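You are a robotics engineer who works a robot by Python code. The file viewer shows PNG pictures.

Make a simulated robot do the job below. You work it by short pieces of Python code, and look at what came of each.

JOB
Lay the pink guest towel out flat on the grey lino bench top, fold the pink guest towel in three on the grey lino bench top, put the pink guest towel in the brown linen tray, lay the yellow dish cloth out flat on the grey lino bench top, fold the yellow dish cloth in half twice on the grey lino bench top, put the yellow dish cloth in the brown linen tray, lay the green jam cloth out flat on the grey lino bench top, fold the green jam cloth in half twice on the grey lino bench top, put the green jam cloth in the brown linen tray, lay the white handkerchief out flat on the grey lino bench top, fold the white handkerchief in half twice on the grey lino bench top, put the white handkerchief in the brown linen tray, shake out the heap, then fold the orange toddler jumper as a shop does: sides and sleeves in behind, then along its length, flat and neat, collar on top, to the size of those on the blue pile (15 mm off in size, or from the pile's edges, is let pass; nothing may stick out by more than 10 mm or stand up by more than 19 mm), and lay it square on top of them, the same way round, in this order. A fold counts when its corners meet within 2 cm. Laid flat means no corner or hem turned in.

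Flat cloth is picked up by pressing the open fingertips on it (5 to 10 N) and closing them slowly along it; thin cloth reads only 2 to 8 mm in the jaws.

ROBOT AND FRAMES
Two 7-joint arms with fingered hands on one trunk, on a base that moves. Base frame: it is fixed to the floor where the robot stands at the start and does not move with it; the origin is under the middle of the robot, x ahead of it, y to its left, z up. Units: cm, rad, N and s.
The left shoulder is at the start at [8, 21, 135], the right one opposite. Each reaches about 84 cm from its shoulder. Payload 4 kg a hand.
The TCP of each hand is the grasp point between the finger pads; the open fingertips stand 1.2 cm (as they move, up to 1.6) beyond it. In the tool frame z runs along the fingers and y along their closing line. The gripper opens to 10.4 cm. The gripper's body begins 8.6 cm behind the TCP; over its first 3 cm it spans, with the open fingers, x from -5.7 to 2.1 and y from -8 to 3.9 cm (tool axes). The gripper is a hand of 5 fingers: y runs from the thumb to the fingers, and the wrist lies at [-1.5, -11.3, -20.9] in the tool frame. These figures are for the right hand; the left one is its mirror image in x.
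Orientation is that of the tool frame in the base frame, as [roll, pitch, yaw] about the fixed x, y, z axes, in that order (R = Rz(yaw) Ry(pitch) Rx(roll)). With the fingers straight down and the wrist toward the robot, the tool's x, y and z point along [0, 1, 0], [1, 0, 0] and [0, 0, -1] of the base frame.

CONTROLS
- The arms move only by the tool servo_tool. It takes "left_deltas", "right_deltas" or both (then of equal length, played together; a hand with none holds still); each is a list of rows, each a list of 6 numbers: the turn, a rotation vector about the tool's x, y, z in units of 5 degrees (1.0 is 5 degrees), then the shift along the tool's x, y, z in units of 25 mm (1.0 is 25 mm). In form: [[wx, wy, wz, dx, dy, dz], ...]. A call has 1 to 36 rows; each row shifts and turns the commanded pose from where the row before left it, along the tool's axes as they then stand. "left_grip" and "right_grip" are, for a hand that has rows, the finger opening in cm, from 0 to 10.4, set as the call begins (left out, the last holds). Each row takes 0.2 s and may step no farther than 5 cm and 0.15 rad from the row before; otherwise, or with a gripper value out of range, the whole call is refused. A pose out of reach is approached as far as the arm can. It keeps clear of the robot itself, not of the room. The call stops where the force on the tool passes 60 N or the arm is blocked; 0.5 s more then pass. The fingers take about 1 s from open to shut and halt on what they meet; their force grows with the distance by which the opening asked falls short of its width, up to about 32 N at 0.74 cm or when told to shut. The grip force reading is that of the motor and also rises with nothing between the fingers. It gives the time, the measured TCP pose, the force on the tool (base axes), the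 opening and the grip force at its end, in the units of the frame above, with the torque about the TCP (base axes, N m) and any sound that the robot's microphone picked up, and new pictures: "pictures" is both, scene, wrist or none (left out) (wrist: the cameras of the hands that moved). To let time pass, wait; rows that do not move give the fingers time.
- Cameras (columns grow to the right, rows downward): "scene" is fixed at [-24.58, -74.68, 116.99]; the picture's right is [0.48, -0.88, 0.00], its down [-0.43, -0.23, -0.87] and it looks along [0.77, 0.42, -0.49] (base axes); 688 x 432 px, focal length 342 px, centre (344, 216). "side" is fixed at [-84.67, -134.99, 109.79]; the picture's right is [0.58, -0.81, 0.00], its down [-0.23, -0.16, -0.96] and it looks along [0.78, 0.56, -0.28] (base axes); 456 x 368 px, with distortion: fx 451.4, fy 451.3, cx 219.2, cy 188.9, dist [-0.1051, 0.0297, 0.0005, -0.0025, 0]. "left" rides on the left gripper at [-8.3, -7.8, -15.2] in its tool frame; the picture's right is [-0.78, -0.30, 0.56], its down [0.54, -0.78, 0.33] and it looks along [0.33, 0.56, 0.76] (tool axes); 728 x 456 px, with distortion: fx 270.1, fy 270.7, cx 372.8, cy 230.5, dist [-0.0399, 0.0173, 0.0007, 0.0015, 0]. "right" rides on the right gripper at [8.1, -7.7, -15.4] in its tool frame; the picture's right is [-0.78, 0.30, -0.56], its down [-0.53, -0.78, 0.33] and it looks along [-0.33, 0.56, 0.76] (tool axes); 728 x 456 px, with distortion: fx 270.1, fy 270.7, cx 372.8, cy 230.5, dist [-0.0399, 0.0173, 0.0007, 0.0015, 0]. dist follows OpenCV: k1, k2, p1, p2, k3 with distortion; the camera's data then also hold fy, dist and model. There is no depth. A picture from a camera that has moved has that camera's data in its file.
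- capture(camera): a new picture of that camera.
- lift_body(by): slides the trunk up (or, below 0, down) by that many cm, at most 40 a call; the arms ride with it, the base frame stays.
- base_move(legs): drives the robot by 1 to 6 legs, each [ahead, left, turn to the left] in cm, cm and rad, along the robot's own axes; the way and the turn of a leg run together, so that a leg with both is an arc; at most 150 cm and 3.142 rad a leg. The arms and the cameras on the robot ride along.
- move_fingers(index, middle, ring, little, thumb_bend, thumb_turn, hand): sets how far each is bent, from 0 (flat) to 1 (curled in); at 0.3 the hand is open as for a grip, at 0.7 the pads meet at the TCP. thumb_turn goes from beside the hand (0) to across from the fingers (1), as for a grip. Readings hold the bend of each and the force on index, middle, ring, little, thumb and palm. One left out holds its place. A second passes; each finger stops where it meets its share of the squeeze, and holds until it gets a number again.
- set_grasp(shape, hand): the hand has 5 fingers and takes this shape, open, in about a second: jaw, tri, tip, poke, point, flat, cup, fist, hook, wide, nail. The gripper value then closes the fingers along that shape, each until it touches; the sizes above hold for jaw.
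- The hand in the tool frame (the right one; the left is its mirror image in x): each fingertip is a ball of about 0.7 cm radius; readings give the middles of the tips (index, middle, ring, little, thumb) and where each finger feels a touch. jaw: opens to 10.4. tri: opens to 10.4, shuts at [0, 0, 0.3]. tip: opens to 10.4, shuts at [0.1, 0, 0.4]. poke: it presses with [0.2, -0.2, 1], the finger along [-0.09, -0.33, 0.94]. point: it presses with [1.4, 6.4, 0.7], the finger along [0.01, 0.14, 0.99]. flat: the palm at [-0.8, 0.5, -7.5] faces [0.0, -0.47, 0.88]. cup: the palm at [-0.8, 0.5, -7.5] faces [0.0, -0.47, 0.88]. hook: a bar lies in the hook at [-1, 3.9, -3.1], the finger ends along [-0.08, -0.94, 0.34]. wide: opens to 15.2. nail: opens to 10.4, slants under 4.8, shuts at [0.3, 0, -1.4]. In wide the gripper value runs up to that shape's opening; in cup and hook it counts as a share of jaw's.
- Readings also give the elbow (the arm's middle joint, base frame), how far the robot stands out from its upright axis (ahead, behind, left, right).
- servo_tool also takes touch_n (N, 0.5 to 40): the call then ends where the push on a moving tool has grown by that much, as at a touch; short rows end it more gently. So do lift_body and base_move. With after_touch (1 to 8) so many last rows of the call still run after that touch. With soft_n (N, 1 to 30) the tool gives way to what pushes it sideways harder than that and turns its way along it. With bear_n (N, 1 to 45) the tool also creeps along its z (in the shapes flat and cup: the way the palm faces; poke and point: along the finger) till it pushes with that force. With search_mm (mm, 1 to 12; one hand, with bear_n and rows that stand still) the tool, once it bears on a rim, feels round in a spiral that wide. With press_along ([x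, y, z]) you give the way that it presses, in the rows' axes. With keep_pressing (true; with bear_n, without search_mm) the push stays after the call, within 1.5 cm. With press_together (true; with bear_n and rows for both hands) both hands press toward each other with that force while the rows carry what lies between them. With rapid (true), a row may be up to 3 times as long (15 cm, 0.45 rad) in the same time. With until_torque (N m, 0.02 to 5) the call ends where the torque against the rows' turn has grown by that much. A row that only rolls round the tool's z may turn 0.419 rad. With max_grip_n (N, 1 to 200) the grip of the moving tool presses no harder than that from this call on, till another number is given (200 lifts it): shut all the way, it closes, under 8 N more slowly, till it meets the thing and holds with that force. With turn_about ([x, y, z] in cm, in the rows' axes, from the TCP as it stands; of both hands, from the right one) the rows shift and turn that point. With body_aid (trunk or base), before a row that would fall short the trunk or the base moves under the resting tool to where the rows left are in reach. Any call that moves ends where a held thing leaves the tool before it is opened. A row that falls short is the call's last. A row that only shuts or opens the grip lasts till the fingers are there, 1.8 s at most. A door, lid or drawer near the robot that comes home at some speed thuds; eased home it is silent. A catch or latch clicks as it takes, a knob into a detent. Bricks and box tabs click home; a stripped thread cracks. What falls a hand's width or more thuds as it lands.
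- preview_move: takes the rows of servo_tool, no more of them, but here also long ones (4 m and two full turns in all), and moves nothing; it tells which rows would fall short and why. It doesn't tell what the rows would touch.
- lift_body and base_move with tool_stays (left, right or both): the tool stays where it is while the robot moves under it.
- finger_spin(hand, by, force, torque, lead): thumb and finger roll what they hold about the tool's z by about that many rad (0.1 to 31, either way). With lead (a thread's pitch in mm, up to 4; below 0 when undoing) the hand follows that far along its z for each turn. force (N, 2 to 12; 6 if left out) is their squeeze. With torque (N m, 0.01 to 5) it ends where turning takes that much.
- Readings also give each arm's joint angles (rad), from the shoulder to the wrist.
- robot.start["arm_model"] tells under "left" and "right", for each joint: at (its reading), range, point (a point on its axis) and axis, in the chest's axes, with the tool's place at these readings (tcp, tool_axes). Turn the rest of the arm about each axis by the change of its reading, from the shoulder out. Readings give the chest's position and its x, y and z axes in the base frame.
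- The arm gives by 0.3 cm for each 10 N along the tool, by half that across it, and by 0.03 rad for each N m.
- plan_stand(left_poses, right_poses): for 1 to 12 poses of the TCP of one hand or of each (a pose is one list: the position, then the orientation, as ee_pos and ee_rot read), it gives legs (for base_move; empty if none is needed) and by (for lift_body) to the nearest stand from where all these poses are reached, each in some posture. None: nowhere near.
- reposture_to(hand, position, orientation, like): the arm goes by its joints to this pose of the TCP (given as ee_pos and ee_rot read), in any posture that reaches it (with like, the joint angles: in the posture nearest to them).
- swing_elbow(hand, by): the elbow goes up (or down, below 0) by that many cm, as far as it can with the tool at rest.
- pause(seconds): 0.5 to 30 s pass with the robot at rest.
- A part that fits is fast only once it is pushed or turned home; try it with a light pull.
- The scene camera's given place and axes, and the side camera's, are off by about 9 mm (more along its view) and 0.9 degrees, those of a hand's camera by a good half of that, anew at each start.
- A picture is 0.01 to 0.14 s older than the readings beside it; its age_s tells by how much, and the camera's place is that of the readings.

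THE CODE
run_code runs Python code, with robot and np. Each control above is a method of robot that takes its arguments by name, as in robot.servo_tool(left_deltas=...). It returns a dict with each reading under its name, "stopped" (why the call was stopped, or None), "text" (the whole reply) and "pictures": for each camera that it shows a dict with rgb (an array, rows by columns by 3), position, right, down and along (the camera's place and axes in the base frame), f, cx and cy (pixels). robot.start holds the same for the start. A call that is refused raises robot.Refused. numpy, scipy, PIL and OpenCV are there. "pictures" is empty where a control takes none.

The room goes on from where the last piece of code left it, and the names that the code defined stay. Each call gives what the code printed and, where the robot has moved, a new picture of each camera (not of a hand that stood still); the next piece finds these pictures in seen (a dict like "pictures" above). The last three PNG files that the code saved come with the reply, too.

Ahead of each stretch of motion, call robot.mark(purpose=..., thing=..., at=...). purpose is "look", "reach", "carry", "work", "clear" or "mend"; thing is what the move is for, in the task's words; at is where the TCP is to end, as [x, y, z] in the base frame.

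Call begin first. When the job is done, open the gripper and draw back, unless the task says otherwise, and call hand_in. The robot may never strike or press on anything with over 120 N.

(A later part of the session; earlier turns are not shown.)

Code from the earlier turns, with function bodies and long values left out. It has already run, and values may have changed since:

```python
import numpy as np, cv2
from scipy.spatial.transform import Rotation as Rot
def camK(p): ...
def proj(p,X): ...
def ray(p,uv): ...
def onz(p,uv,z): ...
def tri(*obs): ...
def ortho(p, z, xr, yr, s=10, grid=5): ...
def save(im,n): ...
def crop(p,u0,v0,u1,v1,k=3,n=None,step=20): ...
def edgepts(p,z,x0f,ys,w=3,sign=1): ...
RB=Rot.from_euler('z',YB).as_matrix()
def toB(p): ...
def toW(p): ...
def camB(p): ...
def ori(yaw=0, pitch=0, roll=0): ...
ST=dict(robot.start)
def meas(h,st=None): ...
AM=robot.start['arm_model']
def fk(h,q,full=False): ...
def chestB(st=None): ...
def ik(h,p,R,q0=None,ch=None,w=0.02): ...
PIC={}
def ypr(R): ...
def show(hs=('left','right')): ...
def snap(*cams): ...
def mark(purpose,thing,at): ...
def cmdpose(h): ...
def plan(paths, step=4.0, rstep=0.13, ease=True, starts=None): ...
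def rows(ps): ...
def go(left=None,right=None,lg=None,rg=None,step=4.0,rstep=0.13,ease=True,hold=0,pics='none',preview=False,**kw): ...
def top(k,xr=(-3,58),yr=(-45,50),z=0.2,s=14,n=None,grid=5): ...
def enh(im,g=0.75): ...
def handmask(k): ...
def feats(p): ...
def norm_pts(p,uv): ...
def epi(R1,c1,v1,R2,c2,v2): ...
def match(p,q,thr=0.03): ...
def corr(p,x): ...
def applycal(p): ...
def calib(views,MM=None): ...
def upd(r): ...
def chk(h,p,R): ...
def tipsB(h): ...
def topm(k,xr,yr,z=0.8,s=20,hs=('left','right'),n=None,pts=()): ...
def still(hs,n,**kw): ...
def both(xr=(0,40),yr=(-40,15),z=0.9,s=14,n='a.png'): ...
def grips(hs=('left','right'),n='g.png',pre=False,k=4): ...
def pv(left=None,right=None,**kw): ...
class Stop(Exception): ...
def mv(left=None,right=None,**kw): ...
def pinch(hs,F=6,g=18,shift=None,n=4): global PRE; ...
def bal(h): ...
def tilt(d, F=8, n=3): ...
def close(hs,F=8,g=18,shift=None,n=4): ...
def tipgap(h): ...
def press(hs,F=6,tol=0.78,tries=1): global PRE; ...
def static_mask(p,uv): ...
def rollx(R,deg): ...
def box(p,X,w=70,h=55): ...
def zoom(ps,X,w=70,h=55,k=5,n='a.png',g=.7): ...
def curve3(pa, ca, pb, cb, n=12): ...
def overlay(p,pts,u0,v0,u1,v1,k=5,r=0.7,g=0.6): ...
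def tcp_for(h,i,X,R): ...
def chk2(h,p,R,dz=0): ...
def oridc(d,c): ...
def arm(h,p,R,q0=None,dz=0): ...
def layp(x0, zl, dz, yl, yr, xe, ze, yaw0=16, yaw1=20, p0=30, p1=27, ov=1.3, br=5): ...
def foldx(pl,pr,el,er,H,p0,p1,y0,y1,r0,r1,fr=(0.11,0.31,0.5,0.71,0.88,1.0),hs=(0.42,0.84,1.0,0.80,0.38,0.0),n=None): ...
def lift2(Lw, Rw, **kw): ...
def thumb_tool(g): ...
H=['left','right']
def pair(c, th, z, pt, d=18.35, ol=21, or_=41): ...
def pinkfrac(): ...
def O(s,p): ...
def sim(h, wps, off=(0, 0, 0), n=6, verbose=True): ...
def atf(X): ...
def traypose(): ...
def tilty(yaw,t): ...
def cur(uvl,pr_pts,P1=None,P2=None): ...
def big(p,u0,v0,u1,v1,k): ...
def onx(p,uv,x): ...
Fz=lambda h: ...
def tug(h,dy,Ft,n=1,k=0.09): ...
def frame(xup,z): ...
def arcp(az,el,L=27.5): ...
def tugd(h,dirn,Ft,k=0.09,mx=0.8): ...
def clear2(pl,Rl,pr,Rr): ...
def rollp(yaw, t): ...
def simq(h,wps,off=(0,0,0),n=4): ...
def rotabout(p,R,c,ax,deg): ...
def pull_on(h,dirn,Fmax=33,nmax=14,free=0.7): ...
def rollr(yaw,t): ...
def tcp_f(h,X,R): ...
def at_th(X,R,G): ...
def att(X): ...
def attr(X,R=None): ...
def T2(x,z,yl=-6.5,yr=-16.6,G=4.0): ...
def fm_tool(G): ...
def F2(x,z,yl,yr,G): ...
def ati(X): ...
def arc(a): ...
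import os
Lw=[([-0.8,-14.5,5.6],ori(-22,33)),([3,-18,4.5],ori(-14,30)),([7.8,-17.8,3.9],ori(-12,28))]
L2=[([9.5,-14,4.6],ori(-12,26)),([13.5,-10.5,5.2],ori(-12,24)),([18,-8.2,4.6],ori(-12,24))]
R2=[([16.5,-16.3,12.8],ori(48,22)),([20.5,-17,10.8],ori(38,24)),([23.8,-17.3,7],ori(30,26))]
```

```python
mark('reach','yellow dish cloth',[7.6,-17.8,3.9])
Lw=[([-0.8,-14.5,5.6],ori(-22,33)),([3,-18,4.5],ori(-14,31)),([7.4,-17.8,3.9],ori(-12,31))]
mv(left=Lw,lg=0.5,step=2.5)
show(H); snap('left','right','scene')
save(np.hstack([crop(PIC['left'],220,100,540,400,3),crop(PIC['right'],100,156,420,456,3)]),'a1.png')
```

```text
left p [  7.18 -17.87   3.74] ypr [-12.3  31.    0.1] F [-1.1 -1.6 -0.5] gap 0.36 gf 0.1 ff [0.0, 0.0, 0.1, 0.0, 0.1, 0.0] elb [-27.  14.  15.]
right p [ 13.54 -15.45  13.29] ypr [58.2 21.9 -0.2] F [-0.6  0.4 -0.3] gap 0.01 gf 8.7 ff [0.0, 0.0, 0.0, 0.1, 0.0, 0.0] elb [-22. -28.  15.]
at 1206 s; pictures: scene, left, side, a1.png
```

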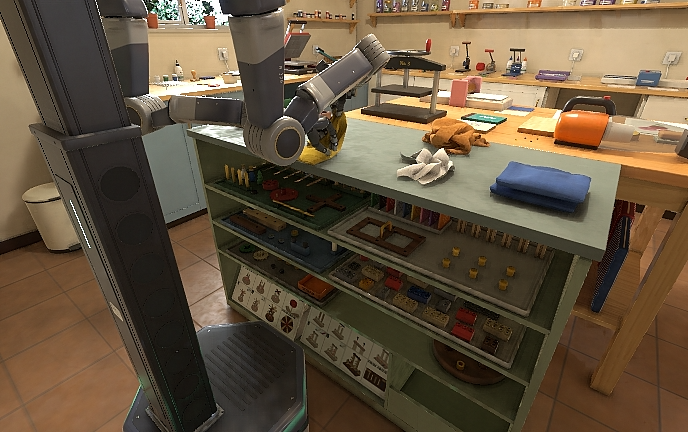

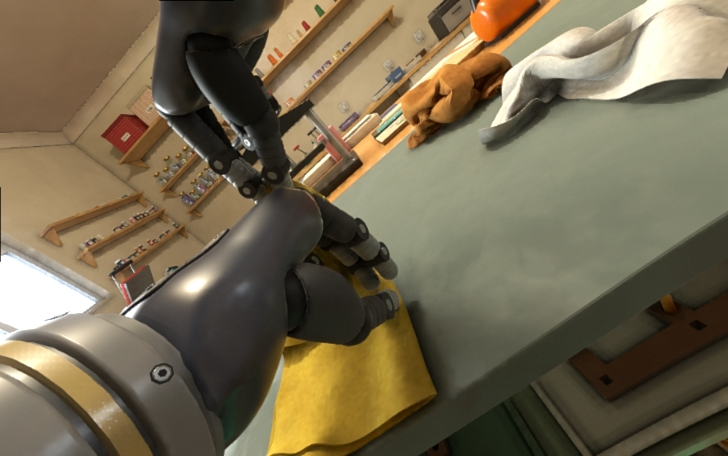

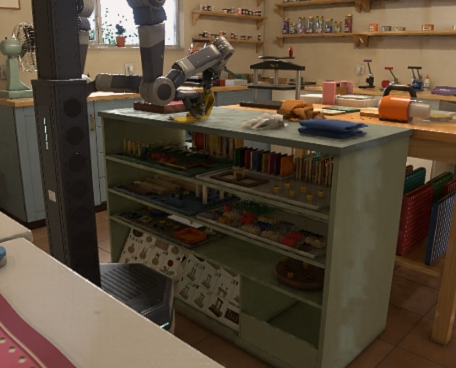

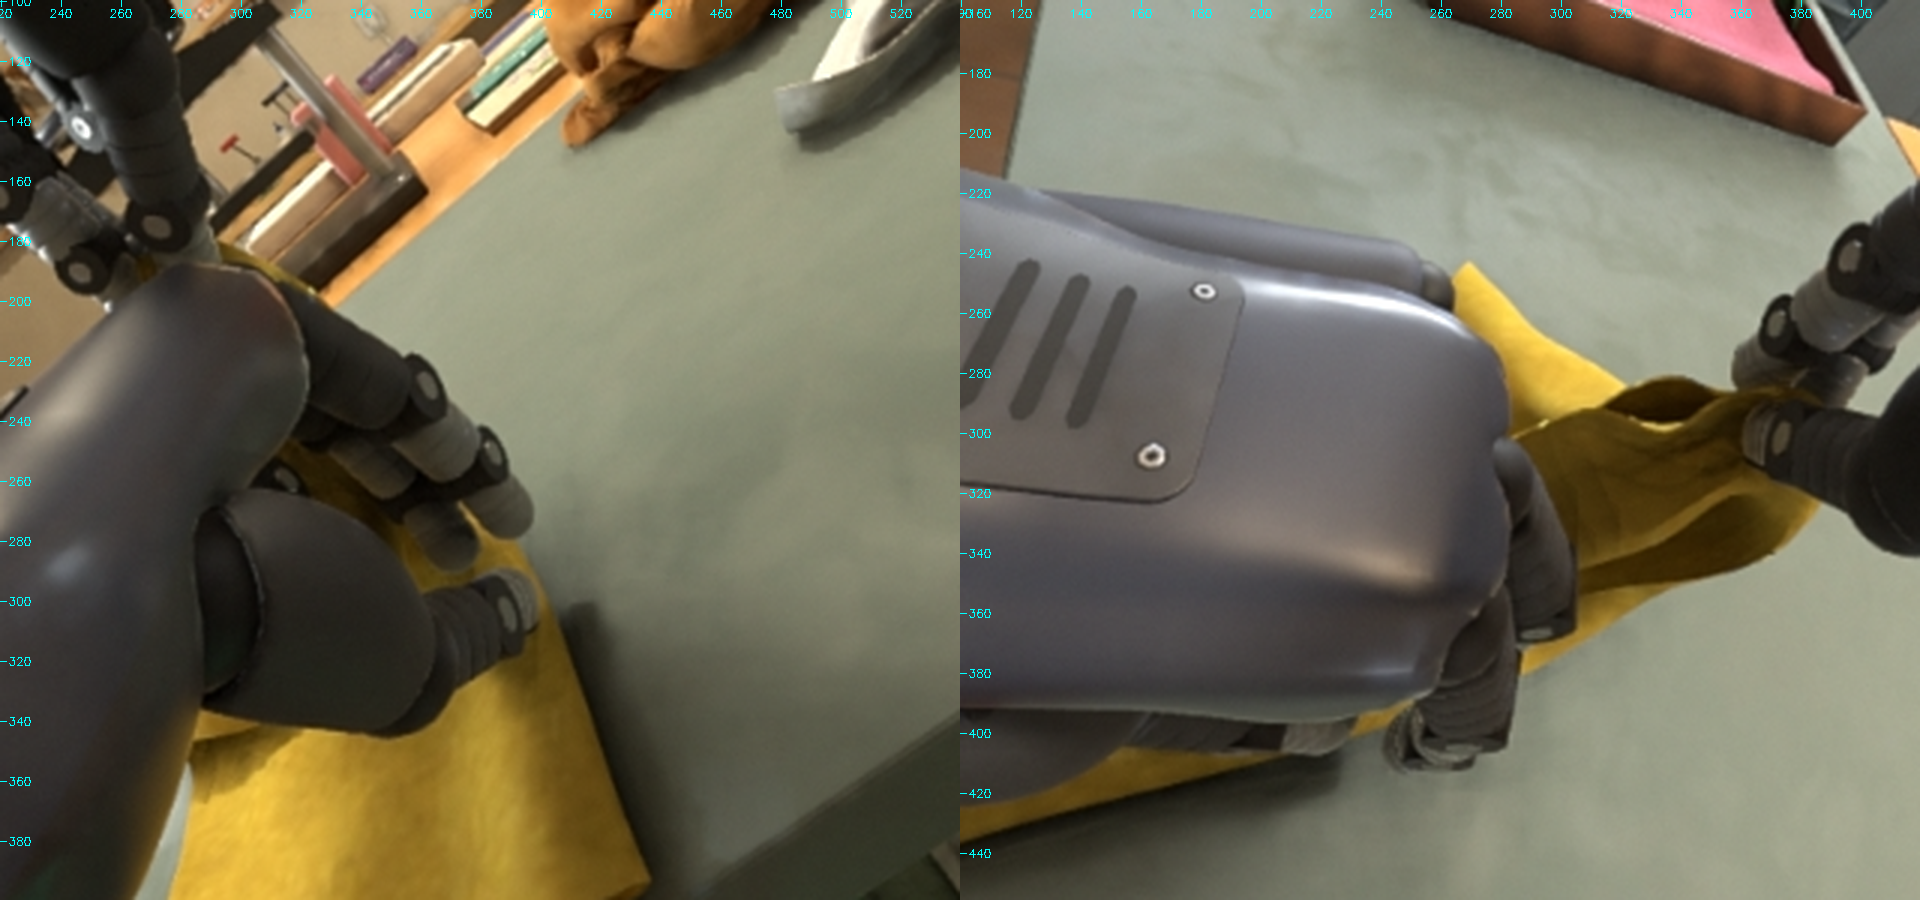

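```python
mark('work','yellow dish cloth',[14,-9.5,4.3])
L2=[([9.3,-14,3.8],ori(-14,28)),([11.5,-11,4.0],ori(-18,26)),([14,-9.3,4.3],ori(-20,24))]
R2=[([15.5,-16,13.0],ori(56,22)),([18.5,-16.6,12.0],ori(52,22)),([21,-17,10.4],ori(48,24))]
for (p,R),(q,Q) in zip(L2,R2): print(clear2(p,R,q,Q))
mv(left=L2,right=R2,step=1.6)
show(H); snap('left','right','scene')
save(np.hstack([crop(PIC['left'],220,100,540,400,3),crop(PIC['right'],100,156,420,456,3)]),'a1.png')
```

```text
(np.float64(2.6596003505292236), 1, 0)
(np.float64(4.1964362471735015), 1, 0)
(np.float64(5.103241130873965), 1, 0)
left p [14.15 -9.32  4.53] ypr [-20.1  24.3   0.3] F [ 0.2 -0.5 -0.7] gap 0.36 gf 0.0 ff [0.1, 0.1, 0.0, 0.0, 0.0, 0.1] elb [-28.  15.  15.]
right p [ 21.08 -17.18  10.13] ypr [47.7 24.3  0.2] F [ 0.4 -0.2  0. ] gap 0.01 gf 9.1 ff [0.1, 0.0, 0.0, 0.0, 0.1, 0.0] elb [-19. -27.  15.]
at 1209 s; pictures: scene, right, left, side, a1.png
```

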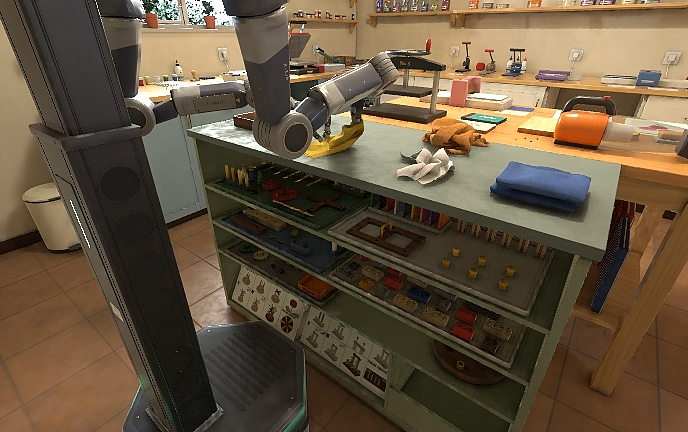

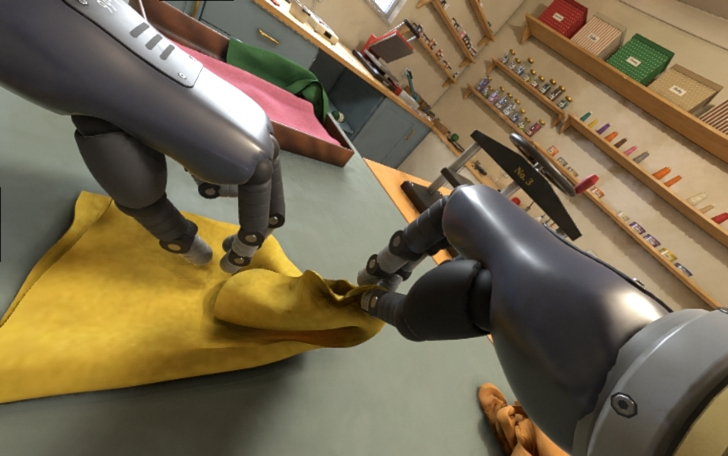

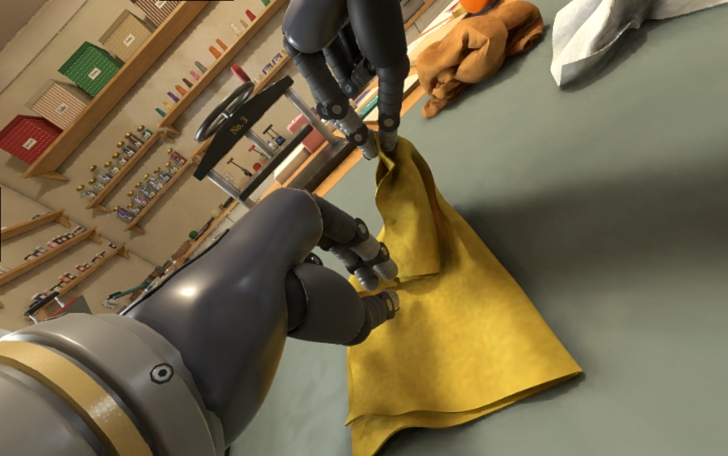

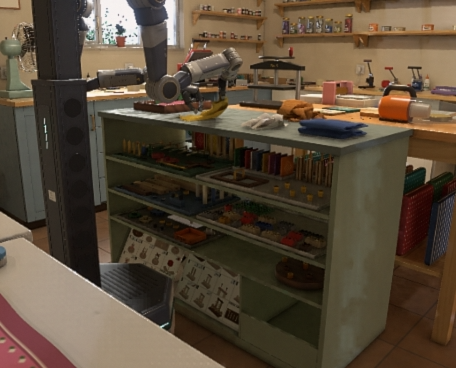

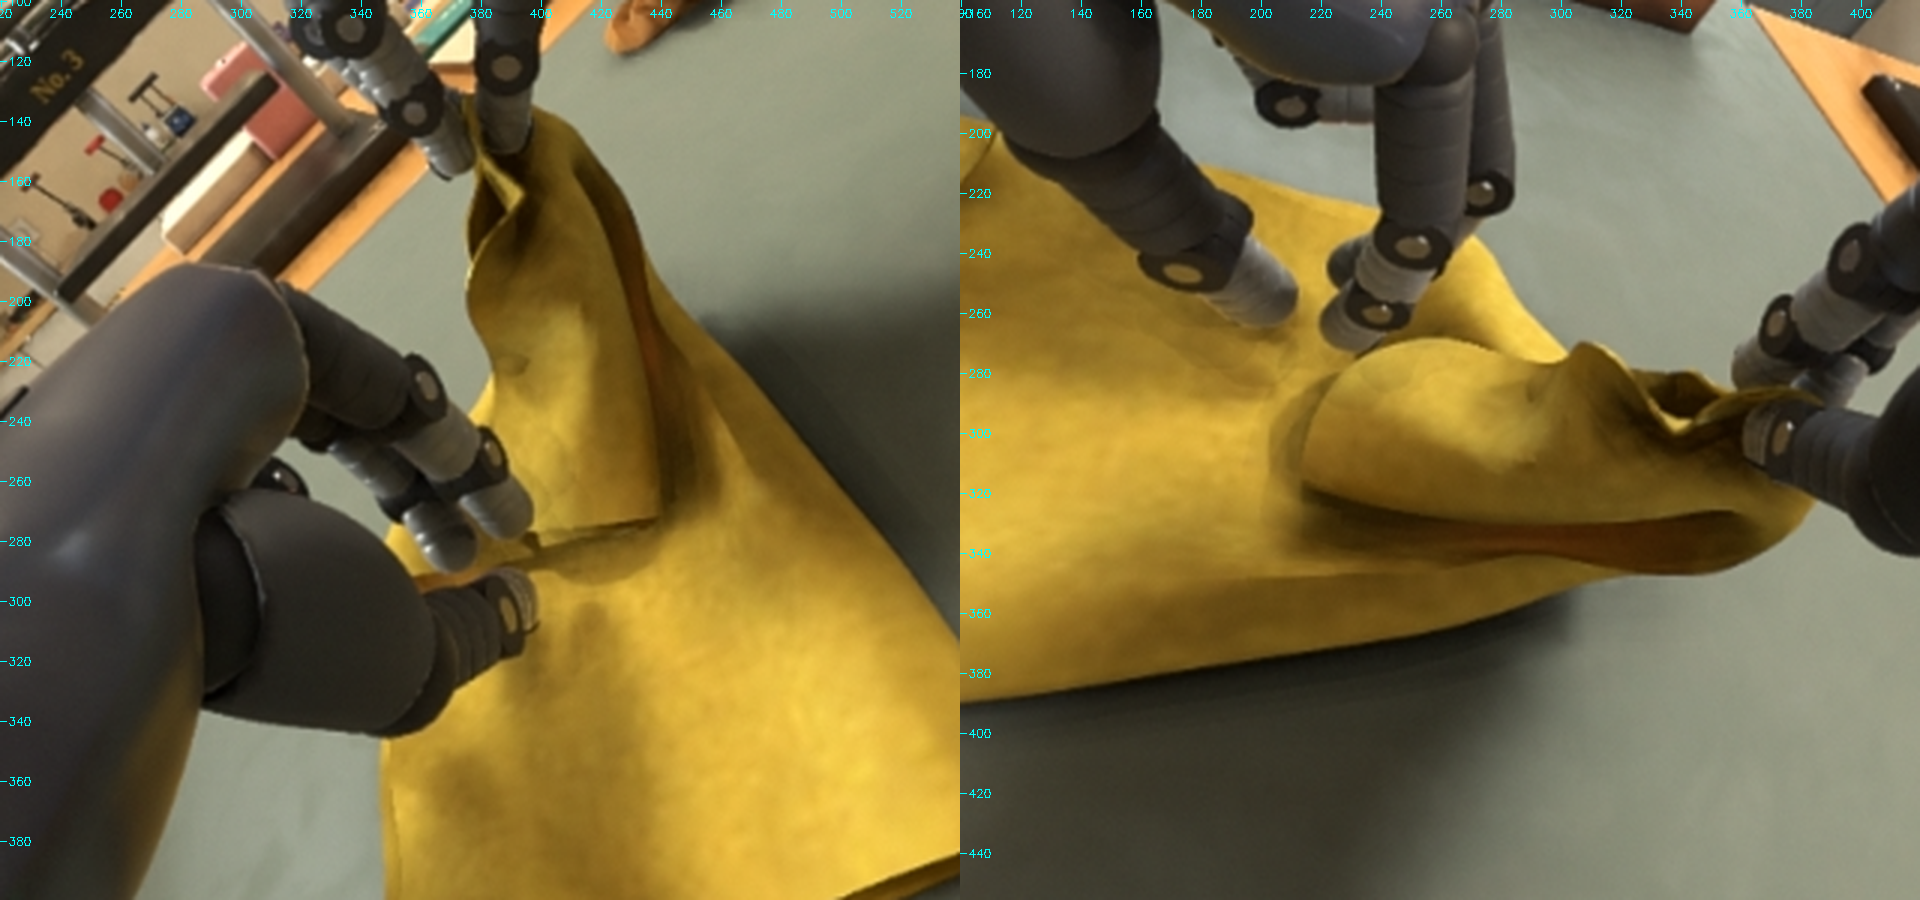

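```python
print(tri((PIC['left'],(440,273)),(PIC['right'],(213,316))))
c=curve3(PIC['left'],[(440,273),(398,277)],PIC['right'],[(213,316),(215,300),(222,286),(235,272)],n=4); print(c.round(1))
print(tipsB('left').round(1))
save(np.hstack([enh(crop(PIC['left'],340,190,480,330,7,step=10),0.8),enh(crop(PIC['right'],190,220,330,360,7,step=10),0.8)]),'a1.png')
both((-3,35),(-25,5),z=1.0,s=24,n='b1.png')
```

```text
(array([ 14.14617693, -13.02084467,   1.20235481]), [0.08, 0.08])
[[ 14.1 -13.    1.3]
 [ 14.3 -12.2   2.1]
 [ 14.9 -11.4   2.4]
 [ 15.9 -10.5   2.4]]
[[ 14.7 -10.5   4.6]
 [ 15.3  -8.8   4.5]
 [ 12.3  -6.1   9.2]
 [ 12.3  -4.8   9.9]
 [ 13.4  -9.1   3.9]]
at 1209 s; pictures: a1.png, b1.png
```

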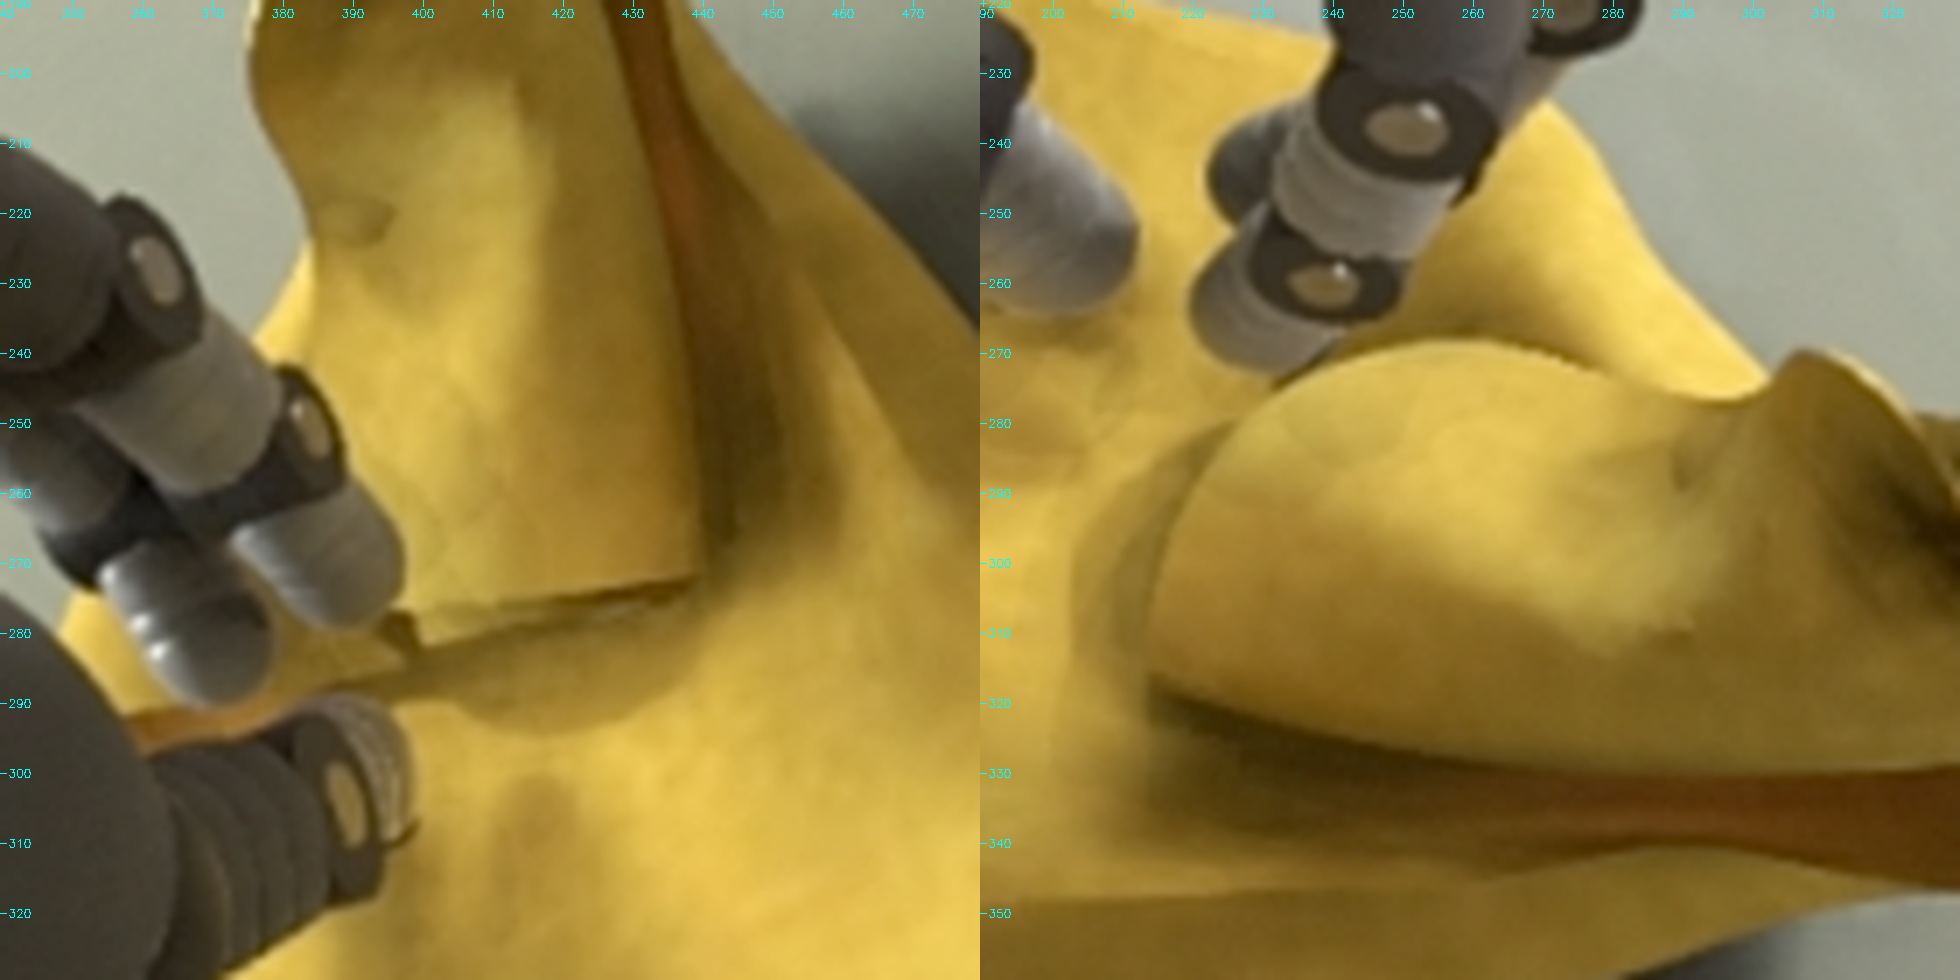

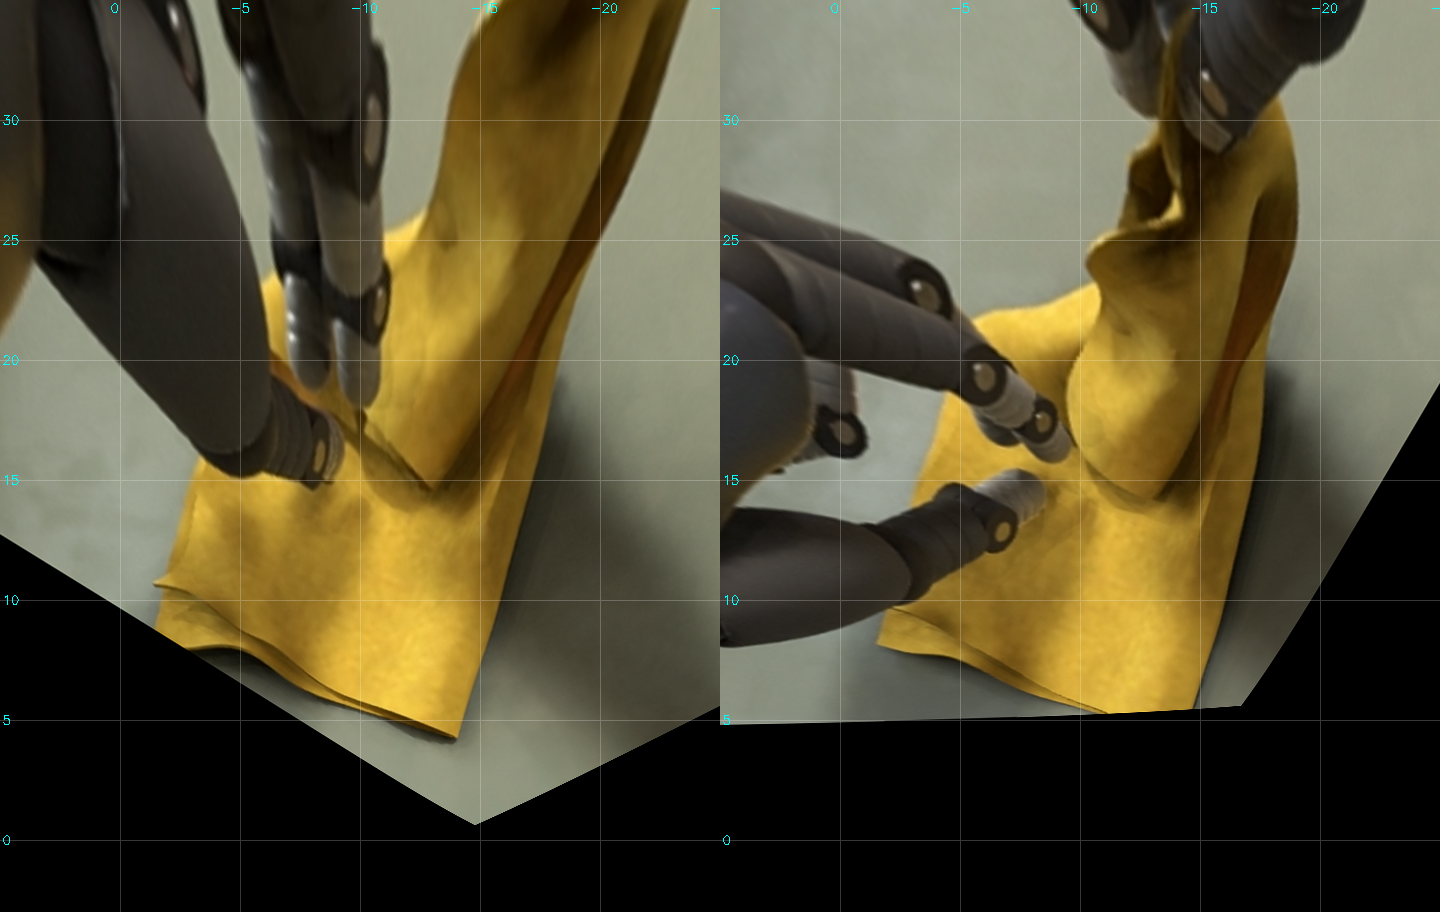

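```python
Lw=[([12.5,-6.5,6.5],ori(-40,27)),([13,-2,8],ori(-70,32))]
Rw=[([21.3,-17,11.8],ori(42,24)),([22,-17,13.2],ori(8,24))]
for (p,R),(q,Q) in zip(Lw,Rw): print(clear2(p,R,q,Q))
print(simq('left',Lw),simq('right',Rw))
mark('reach','yellow dish cloth',[13,-2,8])
mv(left=Lw,right=Rw,lg=3.4,step=2.5)
show(H); snap('left','right','scene')
save(np.hstack([crop(PIC['left'],220,80,540,380,3),crop(PIC['right'],140,156,460,456,3)]),'a1.png')
```

```text
(np.float64(8.420305291044947), 1, 0)
(np.float64(9.126115006449634), 5, 9)
(3.6, np.float64(0.0), array([-23.,  28.,  19.]), array([-1.87, -0.52,  1.57,  1.53,  1.67, -0.94, -1.36])) (0.0, np.float64(0.8), array([-23., -27.,  15.]), array([-0.5 ,  0.19,  0.26,  1.77, -0.15, -0.88,  0.1 ]))
PREVIEW: left hand would fall short: row 1, 2, 3, 4, 5, 6, 7, 8 (row 1: joint 5 at its end (1 is at the shoulder); short by 0.3 cm and 0.035 rad; another posture of the arm reaches the last pose; with body_aid the robot looks for a place from which the rows are in reach)
Traceback (most recent call last):
  File "code391", line 6, in <module>
    mv(left=Lw,right=Rw,lg=3.4,step=2.5)
    ~~^^^^^^^^^^^^^^^^^^^^^^^^^^^^^^^^^^
  File "code25", line 13, in mv
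    if not pv(left,right,**kw): raise Stop('out of reach')
                                ^^^^^^^^^^^^^^^^^^^^^^^^^^
Stop: out of reach
at 1209 s; pictures: scene, side
```

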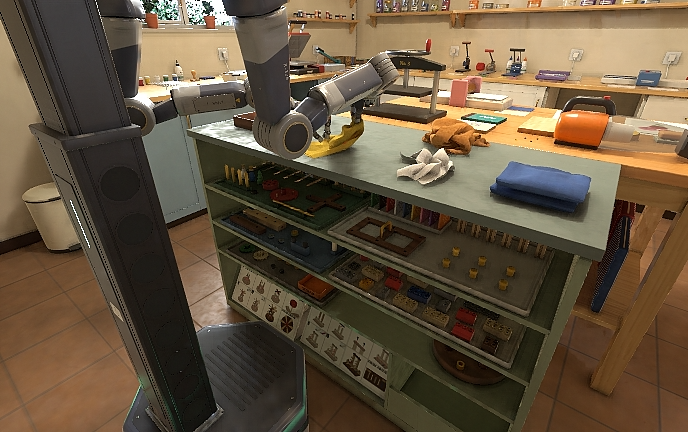

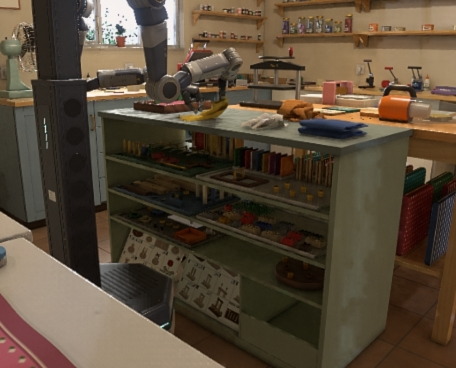

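```python
print(np.round(ST['left_joint angles'],2), np.round(ST['right_joint angles'],2))
for w in ([([11,-6,9],ori(-20,40))],[([11,-6,9],ori(-14,40))],[([11,-5,10],ori(-25,50))],[([10,-5,11],ori(-15,55))],[([11,-5,9],ori(-30,45))]):
    print(simq('left',w),pv(left=w))
```

```text
[-0.79 -0.04  0.22  1.67  2.8   0.6  -2.75] [-0.16  0.3   0.3   1.52  0.81 -1.21 -1.05]
(0.0, np.float64(0.11), array([-35.,  19.,  17.]), array([-0.6 , -0.3 ,  0.05,  1.84,  2.38,  0.28, -2.34])) True
(0.0, np.float64(0.19), array([-34.,  19.,  16.]), array([-0.69, -0.28,  0.03,  1.83,  2.06,  0.46, -2.  ])) True
(0.0, np.float64(0.1), array([-37.,  17.,  17.]), array([-0.39, -0.35,  0.01,  1.77,  2.62, -0.11, -2.62])) True
(0.0, np.float64(0.3), array([-34.,  23.,  18.]), array([-0.93, -0.39,  0.18,  1.75,  1.22,  0.54, -1.12])) True
(0.0, np.float64(0.0), array([-34.,  23.,  18.]), array([-1.  , -0.39,  0.48,  1.79,  2.86,  0.01, -2.68])) True
at 1209 s; pictures: scene, side
```

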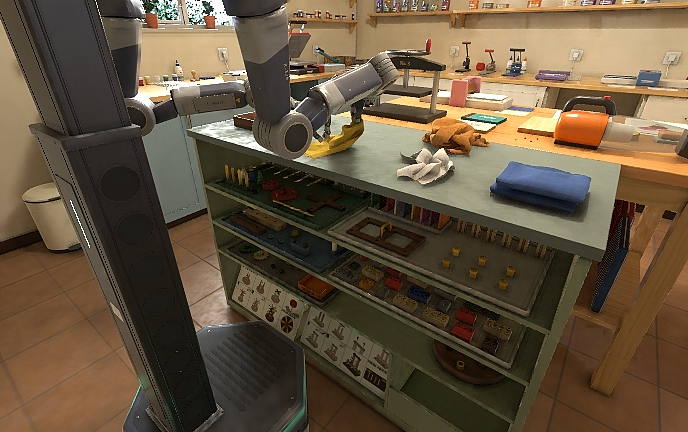

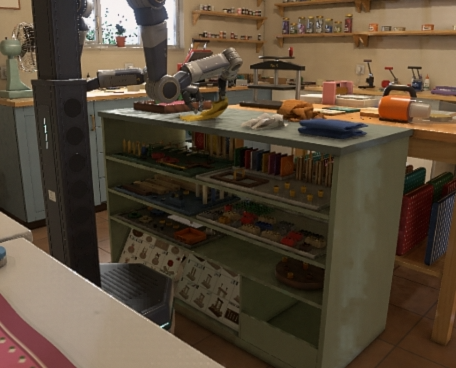

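```python
mark('reach','yellow dish cloth',[11,-3.5,10.5])
mv(left=[([12.5,-7.5,6.8],ori(-19,33)),([11,-3.5,10.5],ori(-22,44))],lg=3.4,step=3)
q0=np.array(ST['left_joint angles']); print(q0.round(2))
def jpath(h,q0,q1,n=8):
    c,C=chestB()
    for t in np.linspace(0,1,n+1):
        P,Q=fk(h,q0+(q1-q0)*t); print(round(t,2),(c+C@P).round(1),ypr(C@Q).round(0))
tp,tR=np.array([13,-1,10.]),ori(-65,32)
q1=arm('left',tp,tR,q0=np.array([-0.6,-0.3,0.0,1.8,-0.8,-0.7,0.8]))
jpath('left',q0,q1)
```

```text
[-0.72 -0.37  0.23  1.87  2.4   0.15 -2.29]
left [13. -1. 10.] err 0.5 elb [-23.  29.  19.] wr [ 5. 19. 22.] cam [-1.  9. 19.] q [-1.87 -0.56  1.57  1.6   1.64 -0.89 -1.23] margin 0.00 j0
0.0 [10.9 -3.6 10.2] [-22.  44.  -0.]
0.12 [11.3 -3.2 10.5] [-27.  47.   1.]
0.25 [11.5 -3.  10.6] [-34.  48.   3.]
0.38 [11.6 -2.9 10.7] [-41.  49.   5.]
0.5 [11.6 -2.8 10.5] [-48.  47.   6.]
0.62 [11.7 -2.5 10.3] [-55.  45.   6.]
0.75 [11.8 -2.1 10.1] [-59.  41.   5.]
0.88 [12.1 -1.6  9.9] [-63.  37.   3.]
1.0 [12.6 -0.9 10. ] [-65.  32.   0.]
at 1210 s; pictures: scene, left, side
```

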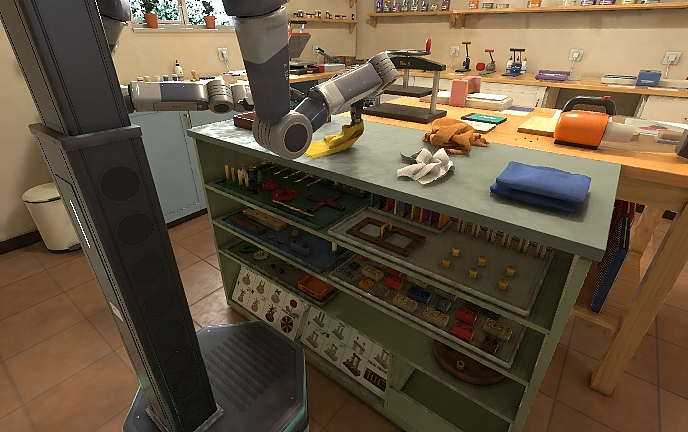

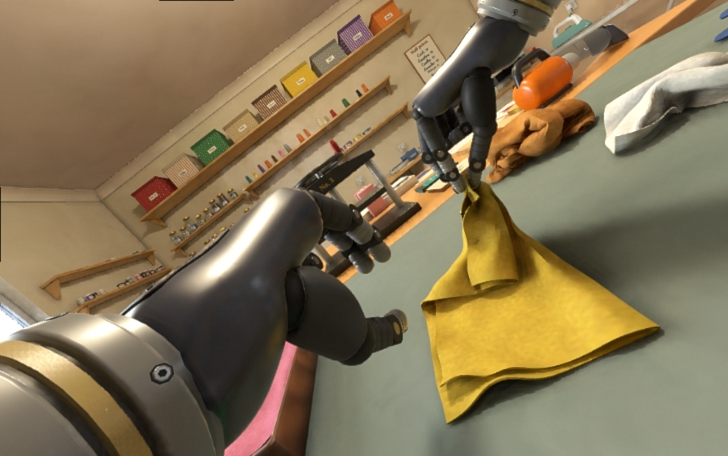

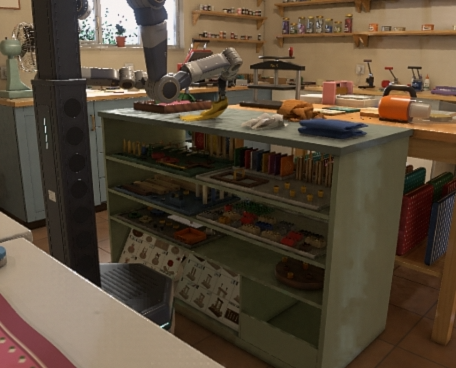

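```python
snap('left','right')
save(np.hstack([enh(crop(PIC['left'],410,170,550,310,7,step=10),0.8),enh(crop(PIC['right'],190,220,330,360,7,step=10),0.8)]),'a1.png')
def bestq(h,p,R,n=24,seed=0,ch=None):
    rg=np.array(AM[h]['range']); rs=np.random.RandomState(seed); out=[]
    for i in range(n):
        q0=np.array([rs.uniform(-1.6,0.5),rs.uniform(-0.6,0.8),rs.uniform(-0.5,1.2),1.6,rs.uniform(-2,2),rs.uniform(-1,-0.2),rs.uniform(-2,2)])
        q,e,pts=ik(h,p,R,q0=q0,ch=ch); m=np.minimum(q-rg[:,0],rg[:,1]-q).min()
        if e<0.1: out.append((round(m,2),q.round(2),pts[3].round(0)))
    return sorted(out,key=lambda t:-t[0])
for tp,tR in (([13,-1,10.],ori(-65,32)),([17,-9,5.],ori(-70,32)),([33,-8,4.],ori(-95,30)),([33,-8,4.],ori(-70,30))):
    print(tp,bestq('left',np.array(tp),tR,12)[:3])
print(chestB()[0])
```

```text
[13, -1, 10.0] [(np.float64(0.56), array([-0.2 ,  0.17,  0.43,  1.58,  1.1 , -1.45, -1.35]), array([-23.,  11.,  15.])), (np.float64(0.55), array([-0.23,  0.18,  0.48,  1.58,  1.09, -1.46, -1.35]), array([-23.,  11.,  15.])), (np.float64(0.54), array([-0.29,  0.18,  0.54,  1.58,  1.08, -1.47, -1.35]), array([-23.,  11.,  15.]))]
[17, -9, 5.0] [(np.float64(0.9), array([ 0.22,  0.33, -0.38,  1.23, -1.85,  1.11,  1.72]), array([-18.,  15.,  16.])), (np.float64(0.78), array([-0.17,  0.31,  0.17,  1.23,  1.14, -1.23, -1.46]), array([-19.,  11.,  16.])), (np.float64(0.73), array([-0.32,  0.33,  0.39,  1.23,  1.07, -1.27, -1.49]), array([-19.,   9.,  16.]))]
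[33, -8, 4.0] []
[33, -8, 4.0] []
[-33.8421547   -8.32183126  44.8       ]
at 1210 s; pictures: a1.png
```

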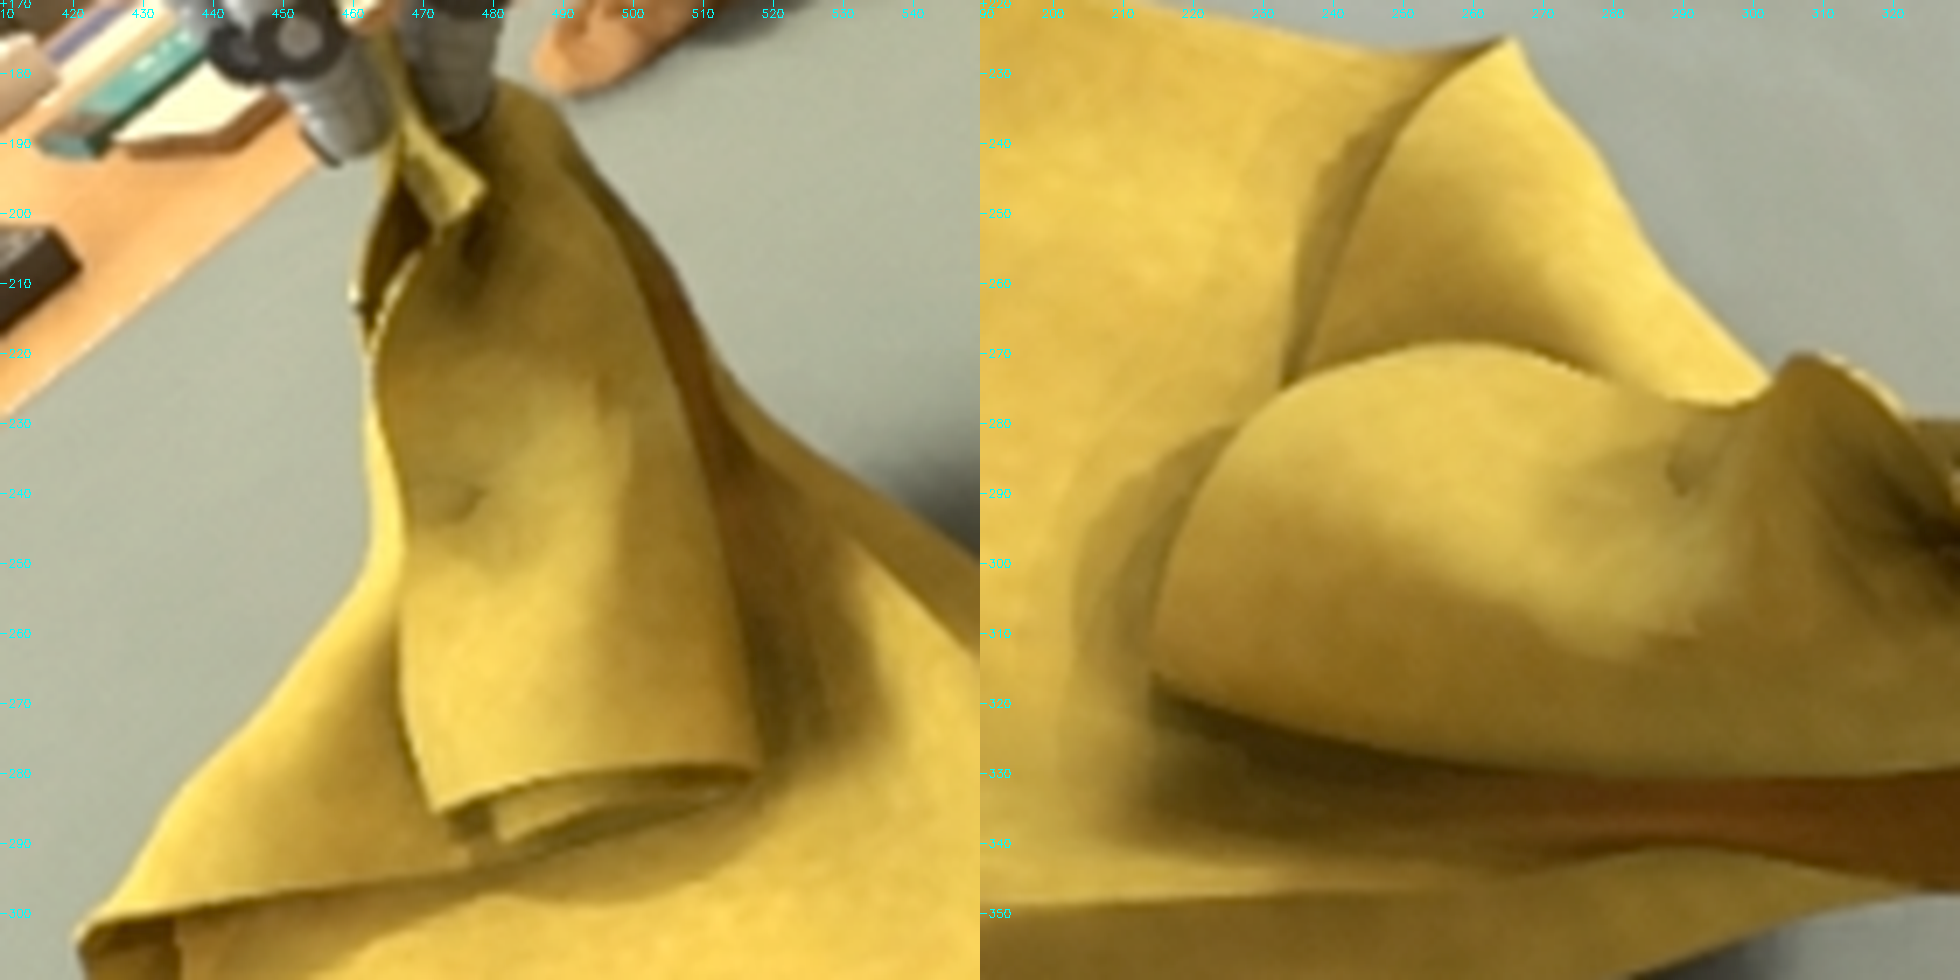

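```python
q0=np.array(ST['left_joint angles'])
tp,tR=np.array([15,-2,9.]),ori(-62,32)
q1=arm('left',tp,tR,q0=np.array([-0.5,0.1,0.4,1.58,1.1,-1.3,-1.35]))
jpath('left',q0,q1)
def repost(h,p,R,q):
    RW=RB@R
    return upd(robot.reposture_to(hand=h,position=list(map(float,toW(np.array(p,float)))),orientation=list(map(float,Rot.from_matrix(RW).as_euler('xyz'))),like=list(map(float,q))))
print(toW(meas('left')[0]),ST['left_ee_pos'],Rot.from_matrix(RB@meas('left')[1]).as_euler('xyz'),ST['left_ee_rot'])
```

```text
left [15. -2.  9.] err 0.0 elb [-22.  10.  15.] wr [ 7. 17. 21.] cam [ 1.  7. 18.] q [-0.31  0.2   0.53  1.52  1.06 -1.37 -1.35] margin 0.64 j5
0.0 [10.9 -3.6 10.2] [-22.  44.  -0.]
0.12 [13.4 -4.5 13.7] [-27.  52.   2.]
0.25 [14.9 -5.4 16.2] [-37.  58.   8.]
0.38 [15.8 -6.2 17.4] [-48.  60.  14.]
0.5 [16.2 -6.8 17.2] [-58.  58.  19.]
0.62 [16.4 -6.8 16. ] [-64.  54.  19.]
0.75 [16.4 -6.  13.9] [-65.  48.  15.]
0.88 [15.9 -4.4 11.4] [-65.  40.   8.]
1.0 [15. -2.  9.] [-62.  32.   0.]
[ 61.04 -12.39  95.46] [61.04, -12.39, 95.46] [2.379 0.007 1.043] [2.379, 0.007, 1.043]
at 1210 s; pictures: none, as the robot has not moved
```

```python
c,C=chestB()
print([round(clear2(c+C@fk('left',q0+(q1-q0)*t)[0],C@fk('left',q0+(q1-q0)*t)[1],*meas('right'))[0],1) for t in np.linspace(0,1,7)])
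mark('reach','yellow dish cloth',tp)
r=repost('left',tp,tR,q1); print(r['stopped'],np.round(ST['left_joint angles'],2))
r=upd(robot.base_move(legs=[[8,0,0]],tool_stays='both')); print(r['stopped'],chestB()[0])
mark('work','yellow dish cloth',[22,-17,13])
mv(right=[([21.3,-17,11.8],ori(40,24)),([22,-17,13.0],ori(10,24))],step=2.5)
show(H); snap('left','right','scene')
save(np.hstack([crop(PIC['left'],280,80,600,380,3),crop(PIC['right'],140,156,460,456,3)]),'a1.png')
```

```text
[np.float64(12.5), np.float64(9.9), np.float64(8.1), np.float64(7.1), np.float64(7.0), np.float64(8.5), np.float64(10.5)]
None [-0.32  0.2   0.54  1.52  1.06 -1.37 -1.35]
stopped in leg 1: the robot was blocked (the scanner: something stands in the base's way); the commanded pose is now the measured one [-26.65098489  -8.1682838   44.95      ]
left p [14.97 -1.87  9.07] ypr [-62.   32.1  -0.1] F [-0.5 -0.2  0.5] gap 3.27 gf 0.0 ff [0.0, 0.1, 0.1, 0.0, 0.0, 0.1] elb [-23.  13.  15.]
right p [ 22.   -17.02  12.82] ypr [10.3 24.2 -0.1] F [-0.7  0.3 -0.9] gap 0.01 gf 8.5 ff [0.1, 0.0, 0.0, 0.0, 0.0, 0.0] elb [-23. -30.  15.]
at 1219 s; pictures: scene, right, left, side, a1.png
```

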